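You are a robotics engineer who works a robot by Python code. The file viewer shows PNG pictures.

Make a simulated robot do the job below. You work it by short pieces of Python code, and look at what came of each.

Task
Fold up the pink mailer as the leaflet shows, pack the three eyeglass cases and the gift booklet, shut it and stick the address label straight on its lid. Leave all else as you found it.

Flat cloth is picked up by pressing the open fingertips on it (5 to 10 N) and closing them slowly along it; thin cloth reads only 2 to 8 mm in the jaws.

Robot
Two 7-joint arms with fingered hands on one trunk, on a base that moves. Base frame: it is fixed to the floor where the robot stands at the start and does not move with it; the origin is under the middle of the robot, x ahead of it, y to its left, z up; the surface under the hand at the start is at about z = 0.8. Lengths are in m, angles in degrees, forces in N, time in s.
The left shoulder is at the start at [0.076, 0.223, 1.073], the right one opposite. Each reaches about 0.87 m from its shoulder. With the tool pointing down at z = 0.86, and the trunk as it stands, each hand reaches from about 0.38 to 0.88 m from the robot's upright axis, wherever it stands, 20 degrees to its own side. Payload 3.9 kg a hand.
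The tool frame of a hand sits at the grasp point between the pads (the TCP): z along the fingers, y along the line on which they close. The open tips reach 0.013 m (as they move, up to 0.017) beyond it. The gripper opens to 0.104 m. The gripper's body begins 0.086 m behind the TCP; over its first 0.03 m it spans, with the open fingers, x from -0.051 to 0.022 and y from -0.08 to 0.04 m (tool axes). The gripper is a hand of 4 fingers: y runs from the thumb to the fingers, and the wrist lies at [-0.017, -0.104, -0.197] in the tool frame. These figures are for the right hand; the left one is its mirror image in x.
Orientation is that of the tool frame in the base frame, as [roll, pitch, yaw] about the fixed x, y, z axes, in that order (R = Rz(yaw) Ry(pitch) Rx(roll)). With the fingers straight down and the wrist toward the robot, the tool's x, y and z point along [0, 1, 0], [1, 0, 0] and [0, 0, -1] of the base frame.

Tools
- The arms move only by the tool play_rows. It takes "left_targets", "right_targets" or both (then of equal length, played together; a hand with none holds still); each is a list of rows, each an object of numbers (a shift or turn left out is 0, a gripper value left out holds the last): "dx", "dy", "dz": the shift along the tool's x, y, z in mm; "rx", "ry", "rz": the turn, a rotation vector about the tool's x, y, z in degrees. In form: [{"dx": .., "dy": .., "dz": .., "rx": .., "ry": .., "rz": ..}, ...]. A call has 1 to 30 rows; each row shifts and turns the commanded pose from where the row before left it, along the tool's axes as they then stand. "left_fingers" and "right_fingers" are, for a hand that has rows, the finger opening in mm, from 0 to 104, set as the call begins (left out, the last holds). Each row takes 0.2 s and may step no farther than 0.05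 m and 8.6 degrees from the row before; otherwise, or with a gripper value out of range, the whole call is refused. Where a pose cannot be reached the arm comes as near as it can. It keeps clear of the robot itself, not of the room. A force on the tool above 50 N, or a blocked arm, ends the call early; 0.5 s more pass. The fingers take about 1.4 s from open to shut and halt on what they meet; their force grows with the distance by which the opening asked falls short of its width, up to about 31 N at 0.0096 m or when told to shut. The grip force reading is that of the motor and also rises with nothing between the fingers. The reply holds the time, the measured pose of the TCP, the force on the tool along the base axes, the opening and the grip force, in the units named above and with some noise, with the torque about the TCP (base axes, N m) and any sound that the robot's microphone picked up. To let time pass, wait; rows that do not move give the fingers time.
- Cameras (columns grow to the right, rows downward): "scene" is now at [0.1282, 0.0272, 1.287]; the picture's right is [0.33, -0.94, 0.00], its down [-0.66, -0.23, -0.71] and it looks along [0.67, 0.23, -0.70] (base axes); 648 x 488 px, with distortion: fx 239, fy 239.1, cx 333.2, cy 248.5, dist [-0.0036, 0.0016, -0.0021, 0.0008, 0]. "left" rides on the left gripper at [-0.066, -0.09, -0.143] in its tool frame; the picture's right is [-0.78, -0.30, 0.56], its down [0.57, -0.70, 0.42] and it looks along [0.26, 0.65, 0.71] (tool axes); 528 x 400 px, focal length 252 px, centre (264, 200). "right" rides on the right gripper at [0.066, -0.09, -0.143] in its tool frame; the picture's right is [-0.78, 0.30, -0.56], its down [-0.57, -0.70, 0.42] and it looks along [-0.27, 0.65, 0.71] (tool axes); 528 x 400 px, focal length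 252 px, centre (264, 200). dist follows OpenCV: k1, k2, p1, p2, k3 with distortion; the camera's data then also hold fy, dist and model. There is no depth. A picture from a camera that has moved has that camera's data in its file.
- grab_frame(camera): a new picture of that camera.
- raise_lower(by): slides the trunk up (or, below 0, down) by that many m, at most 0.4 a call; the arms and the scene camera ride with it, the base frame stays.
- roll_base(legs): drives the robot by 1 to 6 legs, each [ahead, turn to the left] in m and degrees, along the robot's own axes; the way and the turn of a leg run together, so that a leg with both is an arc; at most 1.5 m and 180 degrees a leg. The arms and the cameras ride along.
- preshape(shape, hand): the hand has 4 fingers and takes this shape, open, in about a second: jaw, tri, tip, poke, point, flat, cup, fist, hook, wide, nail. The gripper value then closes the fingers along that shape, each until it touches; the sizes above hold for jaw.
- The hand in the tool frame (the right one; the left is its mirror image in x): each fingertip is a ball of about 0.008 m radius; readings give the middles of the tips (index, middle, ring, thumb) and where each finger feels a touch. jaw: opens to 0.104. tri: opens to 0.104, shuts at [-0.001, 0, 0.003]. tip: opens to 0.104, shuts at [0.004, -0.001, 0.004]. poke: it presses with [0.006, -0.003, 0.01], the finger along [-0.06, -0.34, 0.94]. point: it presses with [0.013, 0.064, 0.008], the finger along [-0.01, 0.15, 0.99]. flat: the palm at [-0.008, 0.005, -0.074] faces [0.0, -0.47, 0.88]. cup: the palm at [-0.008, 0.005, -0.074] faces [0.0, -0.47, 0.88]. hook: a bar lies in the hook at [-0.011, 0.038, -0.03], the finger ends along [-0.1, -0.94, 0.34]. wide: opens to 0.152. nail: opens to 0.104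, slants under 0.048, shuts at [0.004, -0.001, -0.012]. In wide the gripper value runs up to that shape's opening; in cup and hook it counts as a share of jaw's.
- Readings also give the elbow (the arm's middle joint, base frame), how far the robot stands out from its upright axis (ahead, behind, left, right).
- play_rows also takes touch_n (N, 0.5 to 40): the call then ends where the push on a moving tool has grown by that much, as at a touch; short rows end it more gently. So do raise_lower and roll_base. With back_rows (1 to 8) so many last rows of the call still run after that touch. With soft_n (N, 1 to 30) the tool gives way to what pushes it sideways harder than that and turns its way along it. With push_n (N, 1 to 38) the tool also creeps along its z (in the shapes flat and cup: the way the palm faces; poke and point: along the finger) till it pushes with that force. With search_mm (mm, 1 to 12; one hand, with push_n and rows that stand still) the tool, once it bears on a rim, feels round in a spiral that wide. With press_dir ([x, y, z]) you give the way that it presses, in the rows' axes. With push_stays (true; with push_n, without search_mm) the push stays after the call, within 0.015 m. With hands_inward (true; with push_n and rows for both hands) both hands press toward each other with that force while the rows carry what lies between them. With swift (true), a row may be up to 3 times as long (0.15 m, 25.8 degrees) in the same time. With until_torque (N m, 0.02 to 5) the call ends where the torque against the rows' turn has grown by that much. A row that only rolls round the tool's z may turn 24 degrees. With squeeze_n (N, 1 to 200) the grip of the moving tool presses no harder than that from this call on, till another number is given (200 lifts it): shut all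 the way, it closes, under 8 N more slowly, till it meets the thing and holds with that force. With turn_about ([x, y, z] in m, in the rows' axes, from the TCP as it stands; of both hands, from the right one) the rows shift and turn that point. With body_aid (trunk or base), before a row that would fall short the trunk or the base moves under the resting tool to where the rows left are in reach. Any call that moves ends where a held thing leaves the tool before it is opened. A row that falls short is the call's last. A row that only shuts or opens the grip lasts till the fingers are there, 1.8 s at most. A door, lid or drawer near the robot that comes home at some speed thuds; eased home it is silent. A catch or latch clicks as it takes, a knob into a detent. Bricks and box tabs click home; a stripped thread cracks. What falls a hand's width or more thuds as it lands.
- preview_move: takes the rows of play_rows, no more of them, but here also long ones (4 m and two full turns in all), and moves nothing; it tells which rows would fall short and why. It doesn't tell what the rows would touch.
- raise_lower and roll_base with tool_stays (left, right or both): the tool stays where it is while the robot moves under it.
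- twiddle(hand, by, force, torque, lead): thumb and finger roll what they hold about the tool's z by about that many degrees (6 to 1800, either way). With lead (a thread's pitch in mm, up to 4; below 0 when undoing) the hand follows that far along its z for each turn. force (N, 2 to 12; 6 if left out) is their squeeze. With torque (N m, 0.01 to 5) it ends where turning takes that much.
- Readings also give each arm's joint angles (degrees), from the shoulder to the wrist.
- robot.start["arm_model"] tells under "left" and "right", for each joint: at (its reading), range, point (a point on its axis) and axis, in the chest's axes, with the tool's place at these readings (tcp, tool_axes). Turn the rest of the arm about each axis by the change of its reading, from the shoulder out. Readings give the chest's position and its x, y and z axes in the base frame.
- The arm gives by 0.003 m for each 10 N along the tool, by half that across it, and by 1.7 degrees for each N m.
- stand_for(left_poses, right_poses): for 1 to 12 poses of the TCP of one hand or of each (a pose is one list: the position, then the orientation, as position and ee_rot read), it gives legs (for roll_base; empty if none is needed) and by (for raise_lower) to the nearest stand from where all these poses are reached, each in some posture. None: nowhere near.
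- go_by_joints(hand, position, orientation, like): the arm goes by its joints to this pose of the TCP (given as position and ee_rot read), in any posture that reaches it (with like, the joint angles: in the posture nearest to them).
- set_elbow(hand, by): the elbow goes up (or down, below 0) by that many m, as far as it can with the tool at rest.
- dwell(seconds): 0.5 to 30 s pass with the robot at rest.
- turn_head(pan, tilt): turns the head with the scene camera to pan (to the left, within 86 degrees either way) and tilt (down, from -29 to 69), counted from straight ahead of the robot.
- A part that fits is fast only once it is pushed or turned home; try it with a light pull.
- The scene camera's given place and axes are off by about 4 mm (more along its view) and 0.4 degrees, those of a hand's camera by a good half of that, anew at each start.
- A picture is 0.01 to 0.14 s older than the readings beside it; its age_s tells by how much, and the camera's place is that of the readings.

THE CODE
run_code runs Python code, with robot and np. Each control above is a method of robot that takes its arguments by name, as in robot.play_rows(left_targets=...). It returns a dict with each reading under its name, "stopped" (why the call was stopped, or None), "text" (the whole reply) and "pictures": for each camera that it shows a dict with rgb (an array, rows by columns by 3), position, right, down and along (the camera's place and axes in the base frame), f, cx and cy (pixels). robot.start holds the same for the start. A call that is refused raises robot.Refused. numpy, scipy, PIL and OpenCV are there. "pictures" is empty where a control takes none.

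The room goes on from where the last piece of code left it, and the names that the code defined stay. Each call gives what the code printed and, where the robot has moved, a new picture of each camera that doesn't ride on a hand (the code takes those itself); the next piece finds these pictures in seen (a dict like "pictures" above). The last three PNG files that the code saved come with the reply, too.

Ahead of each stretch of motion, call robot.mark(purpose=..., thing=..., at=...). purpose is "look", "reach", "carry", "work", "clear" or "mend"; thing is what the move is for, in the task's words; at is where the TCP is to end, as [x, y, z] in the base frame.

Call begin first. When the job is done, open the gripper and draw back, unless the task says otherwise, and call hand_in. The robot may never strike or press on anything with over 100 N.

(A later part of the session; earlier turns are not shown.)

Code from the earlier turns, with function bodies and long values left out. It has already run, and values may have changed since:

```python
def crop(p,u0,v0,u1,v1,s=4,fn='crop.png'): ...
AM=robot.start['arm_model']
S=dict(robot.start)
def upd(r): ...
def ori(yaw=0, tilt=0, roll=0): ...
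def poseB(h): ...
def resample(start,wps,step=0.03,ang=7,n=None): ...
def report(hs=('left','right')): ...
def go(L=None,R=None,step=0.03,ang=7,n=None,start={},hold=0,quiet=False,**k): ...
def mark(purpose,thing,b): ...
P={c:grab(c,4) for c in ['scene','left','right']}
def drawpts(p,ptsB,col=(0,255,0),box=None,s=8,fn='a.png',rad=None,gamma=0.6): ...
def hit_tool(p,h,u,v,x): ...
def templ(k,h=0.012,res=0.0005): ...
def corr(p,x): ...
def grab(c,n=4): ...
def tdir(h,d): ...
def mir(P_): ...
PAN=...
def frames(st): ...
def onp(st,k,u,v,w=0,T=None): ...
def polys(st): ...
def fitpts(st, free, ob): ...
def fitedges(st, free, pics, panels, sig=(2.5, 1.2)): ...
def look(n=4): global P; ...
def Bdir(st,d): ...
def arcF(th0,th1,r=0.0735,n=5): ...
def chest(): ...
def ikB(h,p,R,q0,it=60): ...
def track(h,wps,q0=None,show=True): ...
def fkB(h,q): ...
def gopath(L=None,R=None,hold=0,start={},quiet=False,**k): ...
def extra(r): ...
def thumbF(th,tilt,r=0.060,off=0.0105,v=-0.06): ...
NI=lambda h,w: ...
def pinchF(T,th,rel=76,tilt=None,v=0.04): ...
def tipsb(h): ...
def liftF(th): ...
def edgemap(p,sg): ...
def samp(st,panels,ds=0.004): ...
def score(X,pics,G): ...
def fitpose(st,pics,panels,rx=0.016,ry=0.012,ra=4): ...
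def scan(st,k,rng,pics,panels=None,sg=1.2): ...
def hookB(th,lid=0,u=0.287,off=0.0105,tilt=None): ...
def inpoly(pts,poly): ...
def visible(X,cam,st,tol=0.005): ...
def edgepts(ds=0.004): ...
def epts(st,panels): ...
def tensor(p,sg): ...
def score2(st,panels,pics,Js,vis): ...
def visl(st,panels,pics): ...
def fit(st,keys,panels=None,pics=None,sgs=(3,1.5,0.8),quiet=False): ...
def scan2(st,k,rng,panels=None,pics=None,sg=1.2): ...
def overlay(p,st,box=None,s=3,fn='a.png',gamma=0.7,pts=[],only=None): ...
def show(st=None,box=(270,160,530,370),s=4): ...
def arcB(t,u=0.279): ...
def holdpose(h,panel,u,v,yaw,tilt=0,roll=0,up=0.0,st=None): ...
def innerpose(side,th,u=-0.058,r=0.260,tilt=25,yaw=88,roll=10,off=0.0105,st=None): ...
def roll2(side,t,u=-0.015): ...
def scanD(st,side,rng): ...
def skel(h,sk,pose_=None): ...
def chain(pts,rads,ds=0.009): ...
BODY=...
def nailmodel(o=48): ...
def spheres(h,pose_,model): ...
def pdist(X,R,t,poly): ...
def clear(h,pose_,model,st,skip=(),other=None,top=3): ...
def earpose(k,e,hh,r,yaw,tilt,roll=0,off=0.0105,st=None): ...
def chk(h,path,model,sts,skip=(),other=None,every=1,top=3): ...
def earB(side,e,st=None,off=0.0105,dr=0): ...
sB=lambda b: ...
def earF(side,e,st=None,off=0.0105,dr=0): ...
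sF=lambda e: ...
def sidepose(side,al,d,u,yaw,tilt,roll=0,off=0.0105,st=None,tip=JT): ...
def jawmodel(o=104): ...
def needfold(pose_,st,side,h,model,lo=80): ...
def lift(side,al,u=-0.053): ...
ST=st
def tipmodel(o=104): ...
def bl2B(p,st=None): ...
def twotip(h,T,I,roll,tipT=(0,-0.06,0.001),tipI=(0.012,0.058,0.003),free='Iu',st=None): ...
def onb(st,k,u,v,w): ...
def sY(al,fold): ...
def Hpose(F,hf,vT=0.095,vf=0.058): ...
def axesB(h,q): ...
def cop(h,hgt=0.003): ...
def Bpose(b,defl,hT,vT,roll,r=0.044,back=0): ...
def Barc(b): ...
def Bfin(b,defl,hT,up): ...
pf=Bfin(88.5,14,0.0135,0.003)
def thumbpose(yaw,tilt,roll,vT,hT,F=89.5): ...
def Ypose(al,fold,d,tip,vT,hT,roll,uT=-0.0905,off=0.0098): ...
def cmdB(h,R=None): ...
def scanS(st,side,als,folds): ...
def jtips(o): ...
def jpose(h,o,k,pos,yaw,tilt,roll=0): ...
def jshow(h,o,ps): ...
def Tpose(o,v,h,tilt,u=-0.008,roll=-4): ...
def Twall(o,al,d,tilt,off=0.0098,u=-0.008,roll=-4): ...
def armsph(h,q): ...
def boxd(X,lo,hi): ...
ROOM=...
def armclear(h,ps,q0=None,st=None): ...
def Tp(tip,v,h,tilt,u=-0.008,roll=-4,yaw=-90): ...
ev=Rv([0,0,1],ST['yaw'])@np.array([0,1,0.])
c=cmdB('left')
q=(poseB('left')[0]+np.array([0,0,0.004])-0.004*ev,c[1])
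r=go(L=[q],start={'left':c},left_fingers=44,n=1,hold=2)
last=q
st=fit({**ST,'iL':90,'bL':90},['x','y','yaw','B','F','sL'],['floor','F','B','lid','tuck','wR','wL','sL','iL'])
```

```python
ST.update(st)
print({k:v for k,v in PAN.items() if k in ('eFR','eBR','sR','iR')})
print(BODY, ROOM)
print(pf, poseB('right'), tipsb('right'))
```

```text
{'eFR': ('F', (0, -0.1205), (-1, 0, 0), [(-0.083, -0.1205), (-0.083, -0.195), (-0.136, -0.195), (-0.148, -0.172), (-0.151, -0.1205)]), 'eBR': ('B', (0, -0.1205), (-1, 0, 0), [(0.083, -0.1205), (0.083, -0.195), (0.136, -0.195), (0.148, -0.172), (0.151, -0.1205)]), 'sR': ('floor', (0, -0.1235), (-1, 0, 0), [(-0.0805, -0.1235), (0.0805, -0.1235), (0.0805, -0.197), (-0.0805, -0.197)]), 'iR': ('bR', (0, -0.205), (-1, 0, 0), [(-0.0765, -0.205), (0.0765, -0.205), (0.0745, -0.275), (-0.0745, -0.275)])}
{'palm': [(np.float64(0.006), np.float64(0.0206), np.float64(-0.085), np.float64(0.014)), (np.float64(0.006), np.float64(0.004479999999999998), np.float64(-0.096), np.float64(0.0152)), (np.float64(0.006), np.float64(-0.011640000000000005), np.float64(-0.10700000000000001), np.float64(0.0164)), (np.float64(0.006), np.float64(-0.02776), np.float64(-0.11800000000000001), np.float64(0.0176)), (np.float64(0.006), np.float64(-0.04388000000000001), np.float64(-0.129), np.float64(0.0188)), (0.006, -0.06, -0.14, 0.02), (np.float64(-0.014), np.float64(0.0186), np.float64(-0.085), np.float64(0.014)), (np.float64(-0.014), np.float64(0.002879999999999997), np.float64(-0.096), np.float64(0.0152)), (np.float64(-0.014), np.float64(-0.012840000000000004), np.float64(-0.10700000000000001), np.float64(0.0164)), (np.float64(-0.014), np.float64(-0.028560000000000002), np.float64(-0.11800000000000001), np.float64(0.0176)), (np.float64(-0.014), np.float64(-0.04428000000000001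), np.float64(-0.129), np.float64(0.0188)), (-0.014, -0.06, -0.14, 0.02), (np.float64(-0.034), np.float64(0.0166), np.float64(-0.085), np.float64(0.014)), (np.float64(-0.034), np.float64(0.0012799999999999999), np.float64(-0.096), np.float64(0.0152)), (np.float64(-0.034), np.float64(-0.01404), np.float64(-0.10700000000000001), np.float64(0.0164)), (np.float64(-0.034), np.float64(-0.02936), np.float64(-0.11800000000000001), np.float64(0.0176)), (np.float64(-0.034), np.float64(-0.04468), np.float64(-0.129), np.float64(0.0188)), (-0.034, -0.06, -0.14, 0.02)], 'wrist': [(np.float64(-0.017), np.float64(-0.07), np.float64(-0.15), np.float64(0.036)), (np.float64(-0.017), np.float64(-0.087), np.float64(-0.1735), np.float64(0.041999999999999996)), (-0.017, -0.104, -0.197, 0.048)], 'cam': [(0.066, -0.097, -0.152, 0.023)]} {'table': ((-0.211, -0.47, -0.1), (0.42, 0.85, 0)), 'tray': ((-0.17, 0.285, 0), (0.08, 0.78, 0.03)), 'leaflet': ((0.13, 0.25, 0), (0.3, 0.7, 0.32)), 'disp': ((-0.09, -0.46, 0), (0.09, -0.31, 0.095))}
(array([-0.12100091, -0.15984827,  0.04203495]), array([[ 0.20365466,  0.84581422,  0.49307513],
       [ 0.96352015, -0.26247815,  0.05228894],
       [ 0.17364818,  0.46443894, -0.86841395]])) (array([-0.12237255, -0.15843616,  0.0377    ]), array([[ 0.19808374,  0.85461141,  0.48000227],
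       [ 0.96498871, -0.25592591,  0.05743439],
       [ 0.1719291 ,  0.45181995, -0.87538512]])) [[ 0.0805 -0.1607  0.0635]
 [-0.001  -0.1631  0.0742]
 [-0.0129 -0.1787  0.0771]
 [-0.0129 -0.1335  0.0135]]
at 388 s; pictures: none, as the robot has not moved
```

```python
IT=np.array([0.0123,0.0579,0.0027]); T100=tipmodel(100)
def ipose(e,st,yaw,tilt,roll=0,hh=0.052,r=0.043,off=0.0105):
    R=ori(st['yaw']+yaw,tilt,roll); return onp({**st,'eBR':e},'eBR',0.08+hh,-(0.1205+r),-off)-R@IT,R
Rr=poseB('right')[1]
from scipy.optimize import least_squares
def ypr(R,st=None):
    st=st or ST
    s=least_squares(lambda x:(ori(st['yaw']+x[0],x[1],x[2])-R).ravel(),[0,20,0]); return np.round(s.x,1)
print(ypr(Rr))
S1={**ST,'x':-0.171,'y':-0.009,'yaw':0.4,'eBR':2,'bL':90,'iL':90}
def lhold(st,o=30,v=0.04,u=-0.005,up=0,tilt=-1.5):
    R=ori(st['yaw']-90,tilt,-4); return bl2B((u,v,0.003+0.0115+up),st),R
LH=lhold(S1); print(clear('left',LH,jawmodel(30),S1,top=6))
oth=spheres('left',LH,jawmodel(30))[:2]
es=[2,20,40,60,80,100,120,140,160,165]
def iB(e,st): return ipose(e,st,np.interp(e,[0,90,165],[0,45,62]),np.interp(e,[0,40,165],[12,14,20]),np.interp(e,[0,90],[-6,0]))
path=[iB(e,S1) for e in es]
chk('right',path,T100,[{**S1,'eBR':e} for e in es],other=oth,top=4)
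q=track('right',path)
c=cmdB('left'); track('left',[(c[0]+[0,0,0.075],c[1]),lhold(S1,up=0.08),LH])
```

```text
[-16.7  27.3   9.9]
[('wrist-wL', -4), ('mtip-floor', -2), ('itip-floor', 0), ('rtip-floor', 1), ('mtip-table', 1), ('ttip-floor', 2)]
0 [-0.14  -0.187  0.046] [('index-wR', 0), ('itip-eBR', 1), ('index-eBR', 1), ('ttip-sR', 21)]
1 [-0.151 -0.196  0.044] [('index-eBR', 0), ('itip-eBR', 1), ('index-wR', 11), ('ttip-bR', 18)]
2 [-0.16  -0.201  0.042] [('index-eBR', 0), ('itip-eBR', 1), ('ttip-iR', 15), ('ttip-bR', 16)]
3 [-0.166 -0.199  0.04 ] [('index-eBR', 1), ('itip-eBR', 2), ('ttip-iR', 12), ('ttip-table', 16)]
4 [-0.168 -0.193  0.039] [('itip-eBR', 1), ('index-eBR', 2), ('ttip-iR', 10), ('ttip-table', 13)]
5 [-0.165 -0.182  0.037] [('itip-eBR', 1), ('index-eBR', 2), ('ttip-iR', 8), ('ttip-bR', 10)]
6 [-0.159 -0.169  0.037] [('itip-eBR', 1), ('index-eBR', 2), ('ttip-bR', 6), ('ttip-iR', 6)]
7 [-0.148 -0.156  0.036] [('itip-eBR', 1), ('index-eBR', 2), ('ttip-sR', 4), ('ttip-bR', 5)]
8 [-0.133 -0.147  0.035] [('ring-wR', -8), ('palm-wR', -1), ('itip-eBR', 1), ('index-eBR', 1)]
9 [-0.129 -0.145  0.035] [('ring-wR', -11), ('palm-wR', -6), ('itip-eBR', 1), ('index-eBR', 1)]
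[-0.14  -0.187  0.046] [40, 65, -68, 121, 10, -62, 77] marg 23 err 0.0 0.0 elbow [-0.5  -0.46  0.27] wrist [-0.28 -0.19  0.22]
[-0.151 -0.196  0.044] [34, 70, -63, 122, 10, -50, 70] marg 21 err 0.0 0.0 elbow [-0.53 -0.47  0.27] wrist [-0.29 -0.23  0.21]
[-0.16  -0.201  0.042] [31, 75, -61, 123, 13, -36, 63] marg 21 err 0.0 0.0 elbow [-0.55 -0.48  0.29] wrist [-0.3  -0.26  0.21]
[-0.166 -0.199  0.04 ] [33, 79, -64, 121, 20, -23, 54] marg 22 err 0.0 0.0 elbow [-0.56 -0.49  0.31] wrist [-0.29 -0.29  0.2 ]
[-0.168 -0.193  0.039] [43, 81, -74, 120, 34, -12, 39] marg 24 err 0.0 0.0 elbow [-0.54 -0.49  0.33] wrist [-0.28 -0.3   0.2 ]
[-0.165 -0.182  0.037] [58, 81, -90, 118, 53, -5, 23] marg 25 err 0.0 0.0 elbow [-0.52 -0.48  0.36] wrist [-0.26 -0.31  0.2 ]
[-0.159 -0.169  0.037] [73, 78, -106, 115, 56, 3, 22] marg 28 err 0.0 0.0 elbow [-0.49 -0.47  0.39] wrist [-0.24 -0.31  0.19]
[-0.148 -0.156  0.036] [75, 74, -111, 107, 32, 12, 44] marg 36 err 0.0 0.0 elbow [-0.47 -0.46  0.38] wrist [-0.22 -0.3   0.19]
[-0.133 -0.147  0.035] [69, 70, -103, 97, 9, 20, 64] marg 43 err 0.0 0.0 elbow [-0.46 -0.45  0.36] wrist [-0.2  -0.3   0.19]
[-0.129 -0.145  0.035] [63, 68, -95, 92, -5, 23, 74] marg 52 err 0.0 0.0 elbow [-0.46 -0.45  0.34] wrist [-0.19 -0.3   0.18]
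[-0.185  0.108  0.1  ] [40, 62, -38, 114, 97, -69, -31] marg 30 err 0.0 0.0 elbow [-0.43  0.44  0.27] wrist [-0.16  0.22  0.29]
[-0.176  0.031  0.094] [51, 52, -49, 108, 93, -68, -28] marg 36 err 0.0 0.0 elbow [-0.38  0.39  0.27] wrist [-0.15  0.13  0.29]
[-0.176  0.031  0.014] [46, 48, -54, 102, 87, -63, -34] marg 41 err 0.0 0.0 elbow [-0.39  0.38  0.24] wrist [-0.15  0.13  0.21]
at 388 s; pictures: none, as the robot has not moved
```

```python
print(AM['right']['range'])
def lhold(st,o=30,v=0.045,u=-0.012,up=0,tilt=-1.5):
    R=ori(st['yaw']-86,tilt,-3); return bl2B((u,v,0.003+0.0115+up),st),R
LH=lhold(S1); print(clear('left',LH,jawmodel(30),S1,top=6))
oth=spheres('left',LH,jawmodel(30))[:2]
skip={('itip','eBR'),('index','eBR')}
for e in (2,50,90,125,160):
    print('e',e)
    for tilt in (0,10,20):
        print('  t',tilt,[(y,)+clear('right',ipose(e,S1,y,tilt,0,hh=0.054,r=0.040),T100,{**S1,'eBR':e},skip,oth,1)[0] for y in (-30,-15,0,15,30,45)])
```

```text
[[-66.0, 170.0], [-23.0, 147.0], [-147.0, 147.0], [2.0, 144.0], [-164.0, 164.0], [-115.0, 115.0], [-172.0, 172.0]]
[('mtip-floor', -2), ('itip-floor', -1), ('rtip-floor', 1), ('mtip-table', 1), ('ttip-floor', 2), ('itip-table', 2)]
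e 2
  t 0 [(-30, 'index-wR', -10), (-15, 'index-wR', -8), (0, 'index-wR', -8), (15, 'index-wR', -8), (30, 'index-wR', -6), (45, 'index-wR', -3)]
  t 10 [(-30, 'index-wR', -7), (-15, 'index-wR', -4), (0, 'index-wR', -2), (15, 'index-wR', 0), (30, 'index-wR', 2), (45, 'index-wR', 5)]
  t 20 [(-30, 'index-wR', -4), (-15, 'index-wR', 0), (0, 'index-wR', 3), (15, 'ttip-bR', 6), (30, 'ttip-iR', 6), (45, 'ttip-iR', 6)]
e 50
  t 0 [(-30, 'index-wR', 14), (-15, 'ttip-eFR', 12), (0, 'ttip-eFR', 11), (15, 'index-wR', 15), (30, 'index-wR', 15), (45, 'index-wR', 14)]
  t 10 [(-30, 'thumb-F', 17), (-15, 'thumb-eFR', 8), (0, 'thumb-eFR', 7), (15, 'thumb-eFR', 15), (30, 'index-wR', 20), (45, 'index-wR', 20)]
  t 20 [(-30, 'ttip-floor', 4), (-15, 'ttip-sR', 4), (0, 'ttip-sR', 4), (15, 'ttip-sR', 4), (30, 'ttip-iR', 4), (45, 'ttip-iR', 4)]
e 90
  t 0 [(-30, 'thumb-F', 4), (-15, 'ttip-F', -4), (0, 'ttip-eFR', -5), (15, 'ttip-eFR', 2), (30, 'ttip-eFR', 17), (45, 'ring-wR', 20)]
  t 10 [(-30, 'thumb-F', 1), (-15, 'thumb-F', -8), (0, 'thumb-eFR', -9), (15, 'thumb-eFR', -1), (30, 'thumb-eFR', 14), (45, 'ttip-iR', 23)]
  t 20 [(-30, 'thumb-F', 1), (-15, 'thumb-F', -8), (0, 'thumb-eFR', -8), (15, 'thumb-eFR', -1), (30, 'ttip-sR', 4), (45, 'ttip-iR', 4)]
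e 125
  t 0 [(-30, 'thumb-F', 5), (-15, 'ttip-F', -3), (0, 'ttip-F', -4), (15, 'ttip-eFR', 3), (30, 'ttip-eFR', 18), (45, 'ring-wR', 11)]
  t 10 [(-30, 'thumb-F', 2), (-15, 'thumb-F', -7), (0, 'thumb-F', -7), (15, 'thumb-eFR', 0), (30, 'thumb-eFR', 14), (45, 'ring-wR', 19)]
  t 20 [(-30, 'thumb-F', 2), (-15, 'thumb-F', -6), (0, 'thumb-F', -7), (15, 'thumb-eFR', 0), (30, 'ttip-sR', 4), (45, 'ttip-sR', 4)]
e 160
  t 0 [(-30, 'index-lid', 9), (-15, 'index-lid', 9), (0, 'index-lid', 8), (15, 'index-lid', 8), (30, 'index-lid', 9), (45, 'ring-wR', -4)]
  t 10 [(-30, 'index-lid', 12), (-15, 'thumb-F', 9), (0, 'thumb-F', 8), (15, 'index-lid', 12), (30, 'index-lid', 12), (45, 'ring-wR', 2)]
  t 20 [(-30, 'ttip-floor', 4), (-15, 'ttip-floor', 4), (0, 'ttip-floor', 4), (15, 'ttip-sR', 4), (30, 'ttip-sR', 4), (45, 'ttip-sR', 4)]
at 388 s; pictures: none, as the robot has not moved
```

```python
def lhold(st,o=44,v=0.048,u=-0.012,up=0,tilt=-1.5):
    R=ori(st['yaw']-86,tilt,-3); return bl2B((u,v,0.003+0.012+up),st),R
def iB(e,st): return ipose(e,st,np.interp(e,[0,50,85,165],[-6,16,30,32]),np.interp(e,[0,50,85,165],[21,9,4,7]),np.interp(e,[0,50],[4,0]),hh=0.055,r=0.040)
LH=lhold(S1); print(clear('left',LH,jawmodel(44),S1,top=6))
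oth=spheres('left',LH,jawmodel(44))[:2]
es=[2,20,40,60,80,100,120,140,160,165]
path=[iB(e,S1) for e in es]
chk('right',path,T100,[{**S1,'eBR':e} for e in es],skip,other=oth,top=2)
q=track('right',path)
c=poseB('left')
Lw=[(c[0]+[0,0,0.055],c[1]),(c[0]+[0,-0.015,0.078],c[1]),lhold(S1,v=0.062,up=0.082),lhold(S1,up=0.06),lhold(S1,up=0.008)]
lp=resample(c,Lw,0.025,7); chk('left',lp,jawmodel(44),S1,top=2)
```

```text
[('mtip-floor', -1), ('itip-floor', 0), ('rtip-floor', 2), ('mtip-table', 2), ('itip-table', 3), ('ttip-floor', 3)]
0 [-0.139 -0.176  0.038] [('index-wR', 4), ('ttip-sR', 5)]
1 [-0.152 -0.185  0.042] [('index-wR', 11), ('ttip-sR', 13)]
2 [-0.163 -0.19   0.047] [('index-wR', 17), ('thumb-eFR', 18)]
3 [-0.171 -0.19   0.05 ] [('thumb-eFR', 15), ('ttip-eFR', 17)]
4 [-0.175 -0.185  0.053] [('thumb-eFR', 18), ('ttip-eFR', 18)]
5 [-0.177 -0.173  0.053] [('thumb-eFR', 15), ('ttip-eFR', 16)]
6 [-0.175 -0.159  0.052] [('thumb-eFR', 15), ('ttip-eFR', 18)]
7 [-0.169 -0.146  0.052] [('index-lid', 21), ('index-B', 21)]
8 [-0.158 -0.136  0.051] [('index-lid', 11), ('index-B', 11)]
9 [-0.155 -0.135  0.051] [('index-lid', 8), ('index-B', 8)]
[-0.139 -0.176  0.038] [29, 60, -62, 119, -7, -59, 90] marg 25 err 0.0 0.0 elbow [-0.53 -0.45  0.23] wrist [-0.31 -0.19  0.18]
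[-0.152 -0.185  0.042] [27, 65, -58, 122, 3, -52, 79] marg 21 err 0.0 0.0 elbow [-0.55 -0.47  0.24] wrist [-0.31 -0.22  0.2 ]
[-0.163 -0.19   0.047] [29, 71, -57, 125, 16, -46, 67] marg 19 err 0.0 0.0 elbow [-0.55 -0.48  0.27] wrist [-0.3  -0.24  0.22]
[-0.171 -0.19   0.05 ] [33, 74, -59, 126, 29, -43, 54] marg 18 err 0.0 0.0 elbow [-0.54 -0.48  0.29] wrist [-0.29 -0.25  0.23]
[-0.175 -0.185  0.053] [37, 75, -60, 125, 42, -41, 41] marg 18 err 0.0 0.0 elbow [-0.53 -0.48  0.31] wrist [-0.27 -0.26  0.24]
[-0.177 -0.173  0.053] [37, 73, -59, 125, 43, -42, 38] marg 18 err 0.0 0.0 elbow [-0.53 -0.48  0.3 ] wrist [-0.27 -0.25  0.24]
[-0.175 -0.159  0.052] [36, 70, -57, 125, 41, -43, 38] marg 19 err 0.0 0.0 elbow [-0.53 -0.47  0.28] wrist [-0.27 -0.24  0.24]
[-0.169 -0.146  0.052] [35, 67, -56, 124, 40, -45, 37] marg 20 err 0.0 0.0 elbow [-0.52 -0.47  0.27] wrist [-0.27 -0.23  0.24]
[-0.158 -0.136  0.051] [36, 64, -56, 121, 40, -45, 36] marg 22 err 0.0 0.0 elbow [-0.51 -0.46  0.26] wrist [-0.26 -0.22  0.23]
[-0.155 -0.135  0.051] [35, 63, -55, 121, 40, -46, 35] marg 23 err 0.0 0.0 elbow [-0.51 -0.46  0.26] wrist [-0.25 -0.22  0.23]
0 [-0.185  0.108  0.048] [('ttip-sL', 15), ('thumb-sL', 15)]
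1 [-0.185  0.108  0.07 ] [('ttip-sL', 15), ('thumb-bL', 15)]
2 [-0.185  0.102  0.09 ] [('ttip-bL', 13), ('ttip-sL', 13)]
3 [-0.185  0.086  0.102] [('ttip-bL', 16), ('ttip-sL', 16)]
4 [-0.184  0.064  0.099] [('ttip-iL', 16), ('ttip-bL', 16)]
5 [-0.183  0.047  0.088] [('ttip-iL', 22), ('ttip-bL', 22)]
6 [-0.183  0.039  0.068] [('wrist-lid', 23), ('wrist-tuck', 23)]
7 [-0.183  0.039  0.045] [('wrist-wL', 19), ('thumb-iL', 21)]
8 [-0.183  0.039  0.023] [('mtip-floor', 7), ('itip-floor', 8)]
at 388 s; pictures: none, as the robot has not moved
```

```python
mark('reach','mailer floor: hold it down for the right ears',LH[0])
cr=cmdB('right')
r=go(L=Lw,R=[path[0]],start={'right':cr},step=0.025)
print(tipsb('right'))
look(3)
st=dict(S1); 
best=None
for yw in (-1,1,3,5):
    s_=fit({**S1,'yaw':yw,'x':-0.1625-(5.1-yw)*0.0018,'B':90},['x','y','yaw','B','F'],['floor','F','B','lid','tuck','wR','wL','sL','sR','iR'])
show(s_)
```

```text
left B [-0.1836  0.0408  0.0215] z [-0.06  0.02 -1.  ] F [-0.8  0.7 -1. ] w 0.045 gf 0.0 q [40, 49, -48, 108, 81, -64, -27]
right B [-0.1417 -0.1773  0.0389] z [ 0.34  0.03 -0.94] F [0.5 0.7 0.1] w 0.0918 gf 0.0 q [36, 65, -71, 121, -5, -59, 97]
[[ 0.0604 -0.1686  0.0559]
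 [-0.0144 -0.1805  0.0799]
 [-0.0235 -0.1972  0.0856]
 [-0.0469 -0.1586  0.0176]]
{'x': -0.1724, 'y': -0.004, 'yaw': -0.4, 'B': 92.5, 'F': 86.5} score 558.6
{'x': -0.1726, 'y': -0.0041, 'yaw': -0.6, 'B': 92.3, 'F': 87.0} score 553.7
{'x': -0.1731, 'y': -0.0042, 'yaw': -0.4, 'B': 92.3, 'F': 87.1} score 557.8
{'x': -0.1724, 'y': -0.004, 'yaw': -0.4, 'B': 92.5, 'F': 86.5} score 558.1
at 396 s; pictures: scene, a.png, b.png, c.png
```

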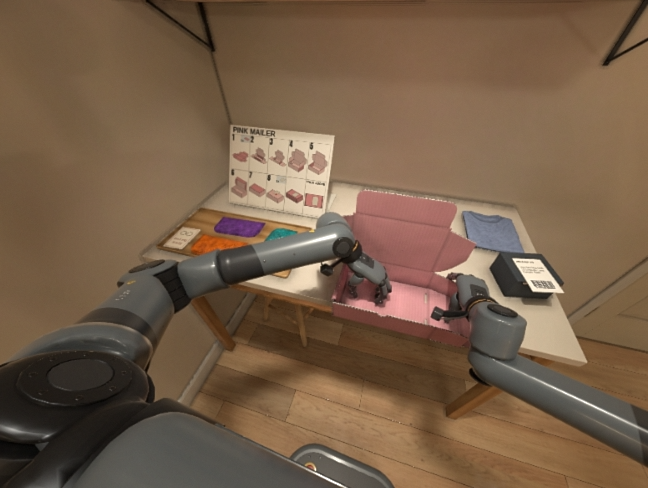

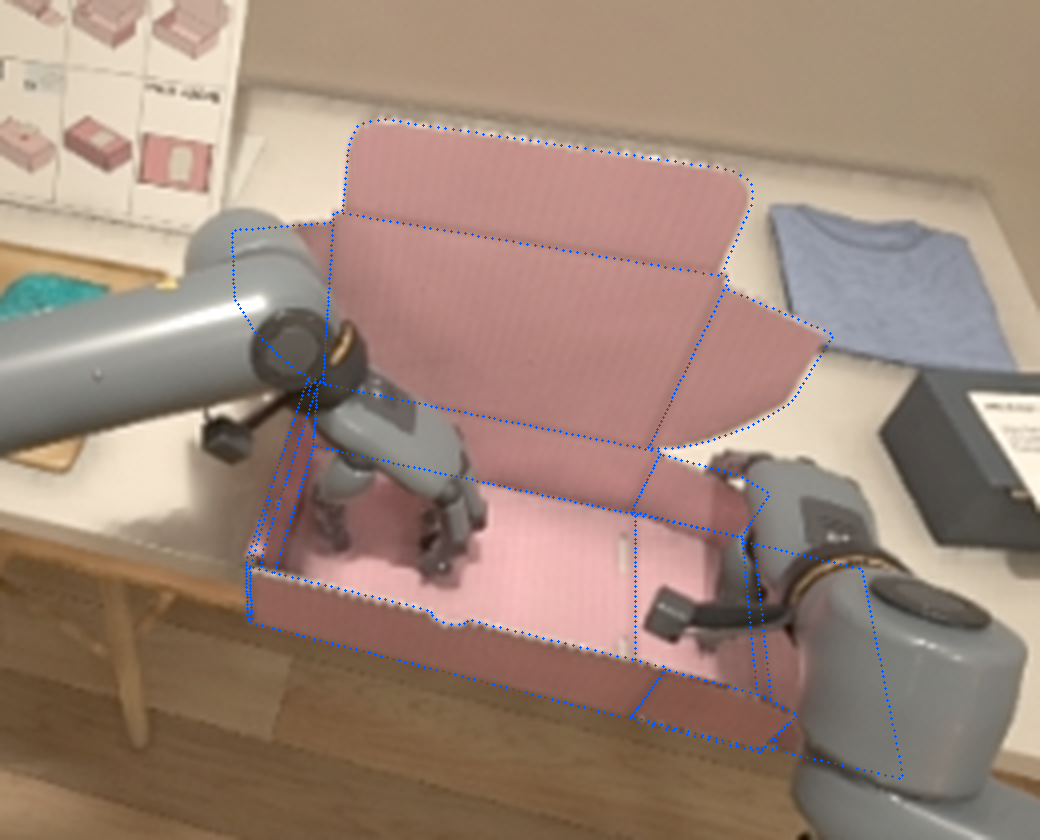

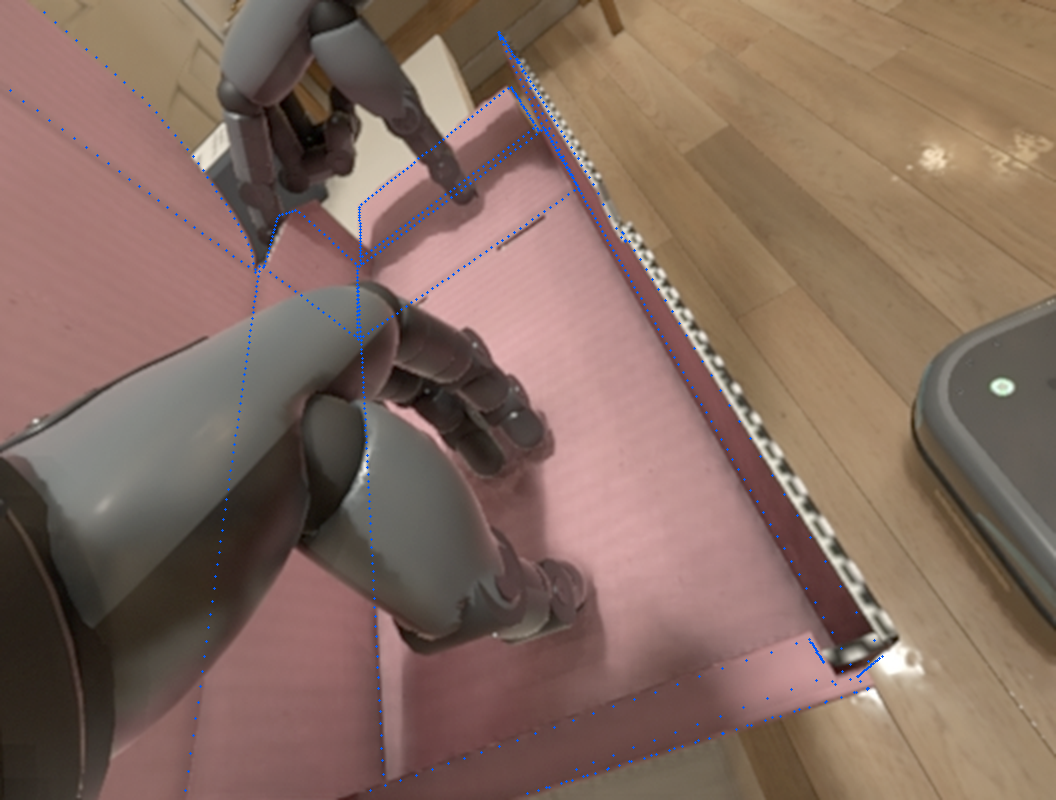

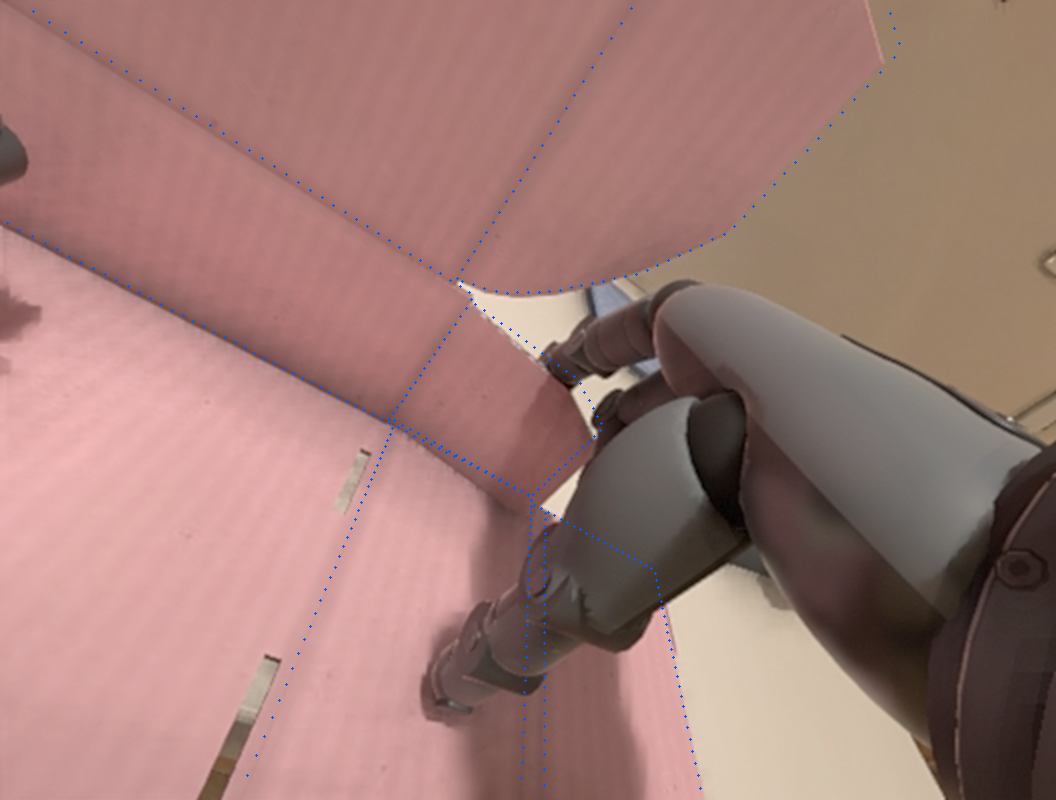

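```python
ST.update(s_); ST['eBR']=6
mark('work','mailer floor: hold it down',lhold(ST)[0])
r=upd(robot.play_rows(left_targets=[dict(dz=5.0)]+[{}]*4,push_n=17,press_dir=tdir('left',[0,0,-1]),push_stays=True)); extra(r); report(['left']); print(tipsb('left'))
es=[15,30,45,60,75,90,105,120,135,148,158,164]
path=[iB(e,ST) for e in es]
print(tipsb('right')[0], onb({**ST,'eBR':6},'eBR',0.135,-0.1605,-0.0105))
mark('work','back right ear of the mailer: fold it in',path[-1][0])
rp=resample(poseB('right'),path,0.016,6)
r=gopath(R=rp,hold=1,touch_n=12)
print(tipsb('right'))
look(3)
st=fit({**ST,'eBR':160},['x','y','yaw','B','F'],['floor','F','B','lid','tuck','wR','wL','sL','sR','iR'])
st['eBR']=scan2(st,'eBR',np.arange(60,176,2.))
show(st)
```

```text
> left_mean force: [-0.82, 0.54, 16.14]
  > left_still pressing with: 17
  > left_touch: [[-0.0054, 0.0306, 0.0124], [0.0162, 0.0253, 0.0117], -, -]
  > right_mean force: [0.13, -0.01, 0.15]
  > right_touch: [[0.0133, 0.0439, -0.0152], -, -, -]
left B [-0.1828  0.0385  0.0159] z [-0.04 -0.   -1.  ] F [-1.4  1.9 17.8] w 0.0429 gf 0.0 q [39, 48, -48, 108, 80, -63, -29]
[[-0.0173  0.0119  0.0117]
 [ 0.0023  0.0152  0.0123]
 [ 0.0236  0.0156  0.0135]
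 [-0.013   0.074   0.013 ]]
[ 0.0858 -0.1674  0.0567] [ 0.08389169 -0.16137842  0.05671829]
  > left_still pressing with: 17
  > left_touch: [-, [0.0164, 0.029, 0.0126], -, -]
  > right_touch: [[0.0058, 0.0522, 0.0116], -, -, -]
right B [-0.1588 -0.1298  0.0489] z [ 0.11  0.06 -0.99] F [-1.   0.4  0.4] w 0.0933 gf 0.0 q [55, 71, -80, 122, 33, -35, 54]
[[ 0.0469 -0.093   0.0469]
 [ 0.0137 -0.14    0.0938]
 [ 0.0193 -0.1572  0.102 ]
 [-0.0346 -0.1558  0.0398]]
{'x': -0.1728, 'y': -0.0037, 'yaw': -0.1, 'B': 86.3, 'F': 86.7} score 559.5
eBR [(144.0, 22.1), (92.0, 20.5), (156.0, 19.8)]
at 404 s; pictures: scene, a.png, b.png, c.png
```

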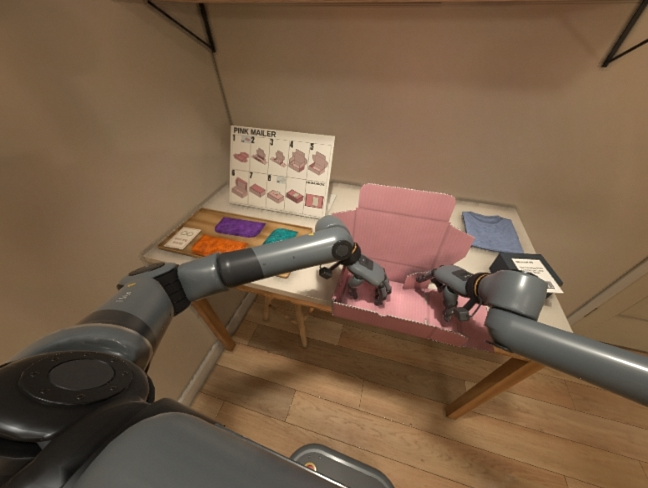

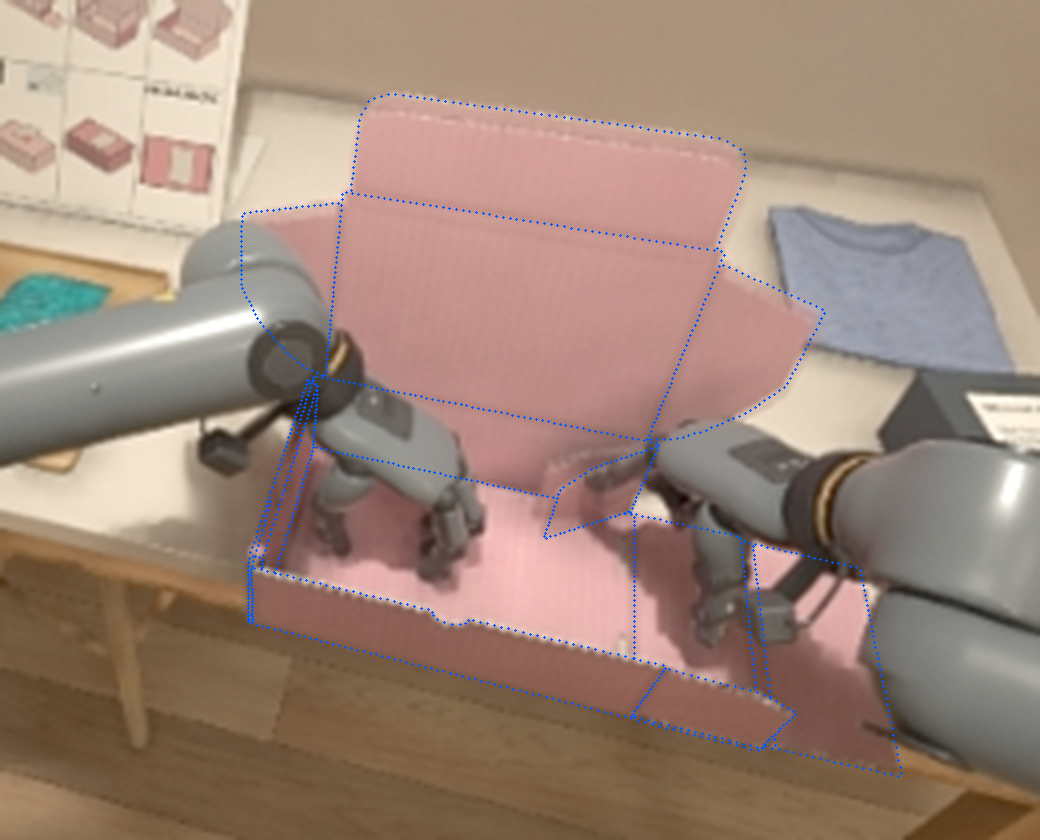

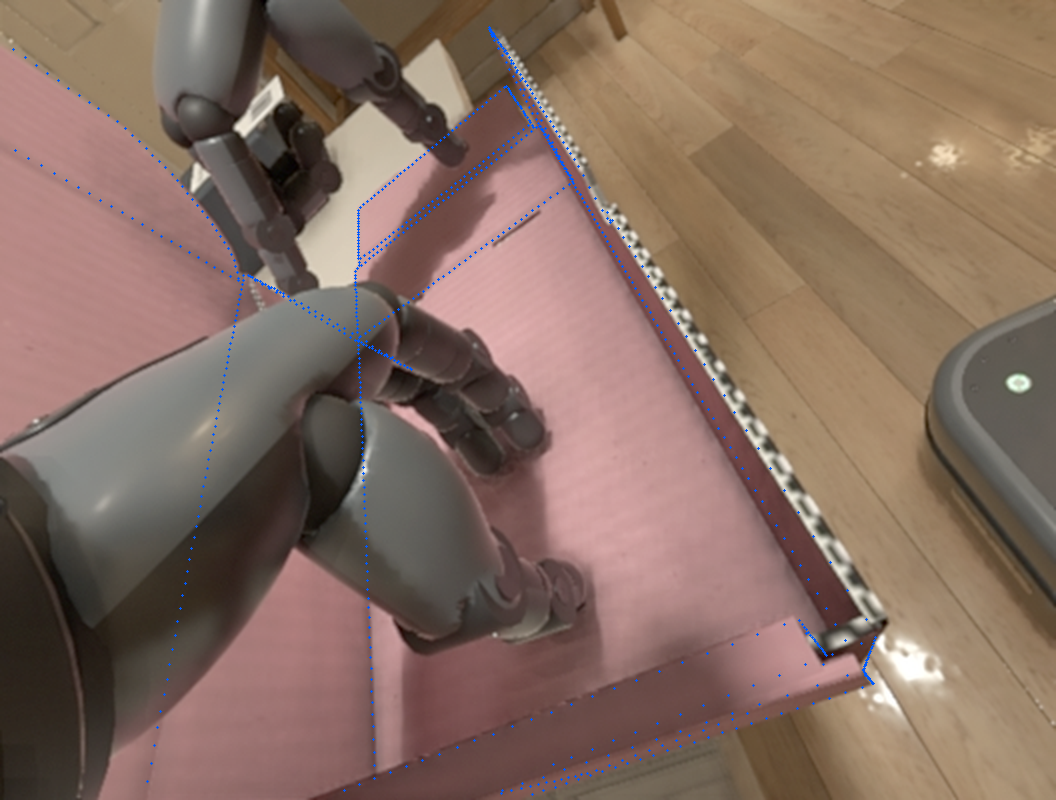

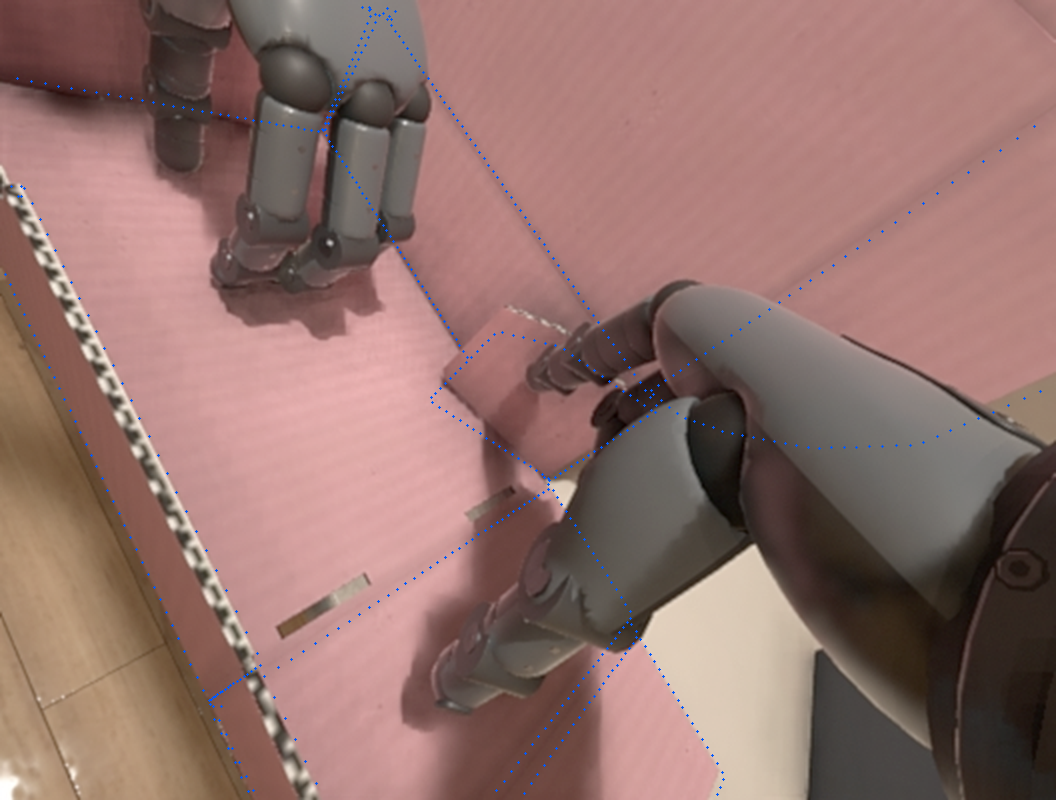

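```python
look(3)
st=fit({**st,'eBR':155},['x','y','yaw','B','F','lid'],['floor','F','B','lid','tuck','wR','wL','sL','sR','iR'])
st['eBR']=scan2(st,'eBR',np.arange(130,176,1.),pics=[P['right']])
print(S['right_fingertips'], path[-1][0])
show(st)
```

```text
{'x': -0.1729, 'y': -0.0038, 'yaw': -0.2, 'B': 86.2, 'F': 86.8, 'lid': -0.0} score 573.0
eBR [(155.0, 8.3), (131.0, 5.8), (143.0, 4.3)]
[[0.0106, 0.0443, 0.0073], [-0.012, -0.0028, -0.0455], [-0.0296, -0.0062, -0.054], [0.0006, -0.0582, 0.0021]] [-0.1592498  -0.13004723  0.05120298]
at 404 s; pictures: a.png, b.png, c.png
```

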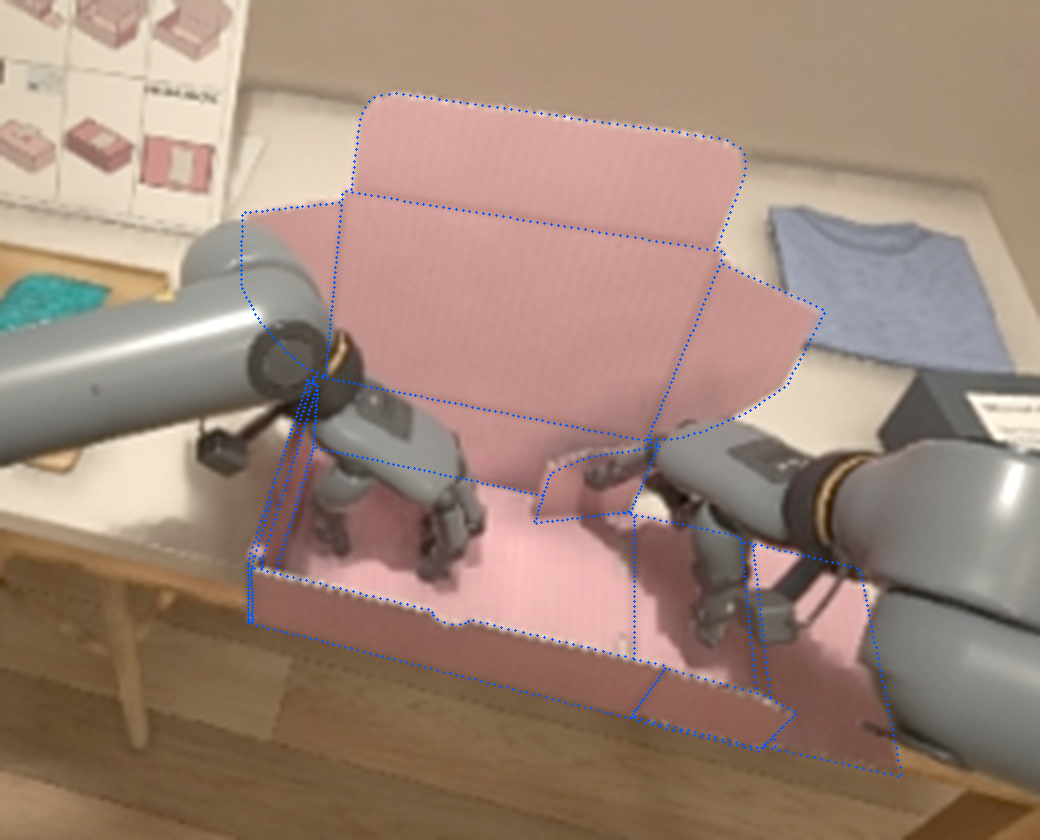

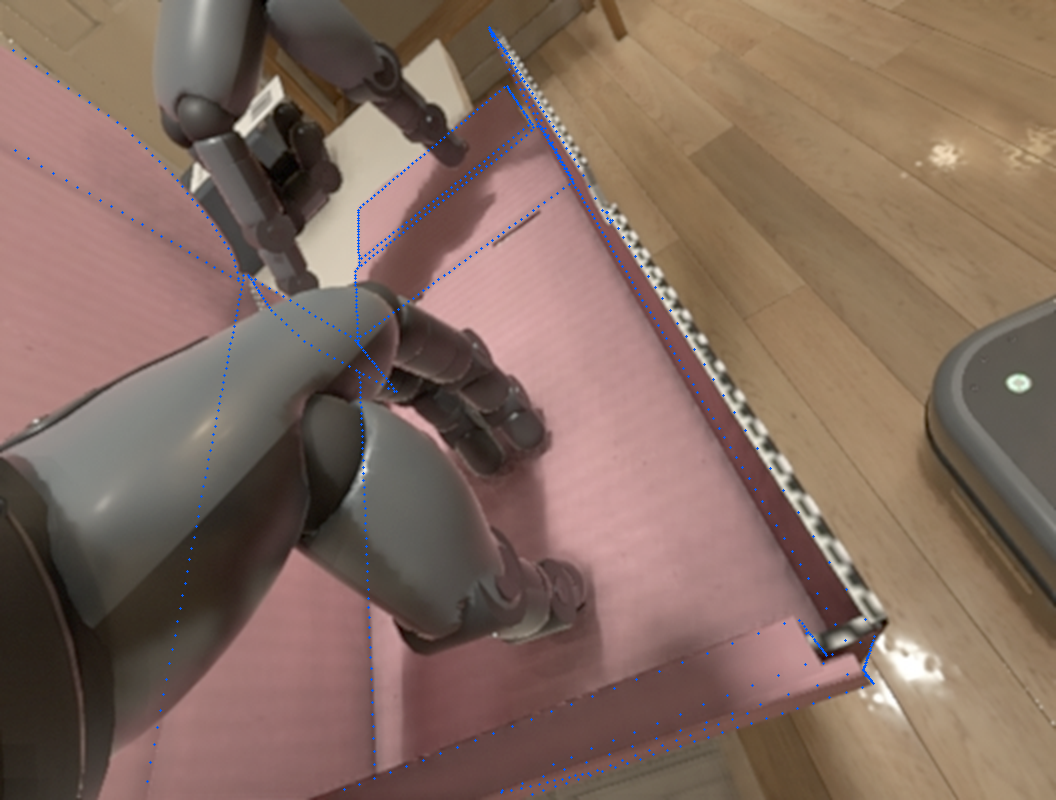

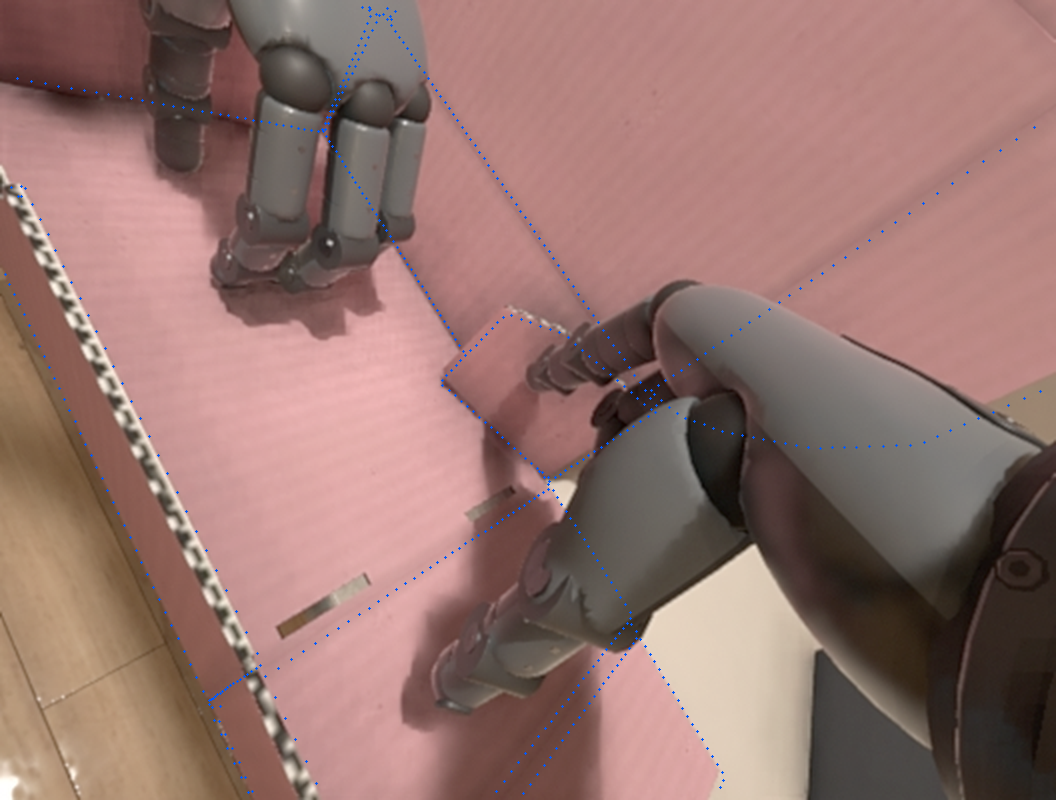

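```python
ST.update(st)
p_,R_=path[-1]
q=(p_+np.array([0.007,0.007,0]),R_)
r=go(R=[q],start={'right':path[-1]},n=2,hold=2,touch_n=8); lastR=q
print(S['right_fingertips'],tipsb('right')[0])
look(3)
st=fit({**ST},['B','F'],['floor','F','B','lid','tuck','wR','wL','sL','sR','iR'])
st['eBR']=scan2(st,'eBR',np.arange(140,178,1.),pics=[P['right']])
overlay(P['right'],st,None,2,'c.png')
```

```text
> left_mean force: [-2.75, 4.11, 17.7]
  > left_still pressing with: 17
  > left_touch: [-, [0.0156, 0.028, 0.0123], -, -]
  > right_mean force: [-0.28, -0.52, 0.2]
  > right_touch: [[0.0077, 0.0648, 0.0076], -, -, -]
right B [-0.1508 -0.123   0.0508] z [ 0.11  0.06 -0.99] F [-0.8 -0.   0.8] w 0.0958 gf 0.1 q [58, 70, -82, 121, 34, -35, 55]
[[0.0119, 0.0566, 0.0038], [-0.012, -0.0028, -0.0455], [-0.0296, -0.0062, -0.054], [0.0003, -0.0578, 0.0018]] [ 0.0643 -0.0792  0.0538]
{'B': 86.2, 'F': 86.7} score 541.0
eBR [(162.0, 12.8)]
at 405 s; pictures: scene, c.png
```

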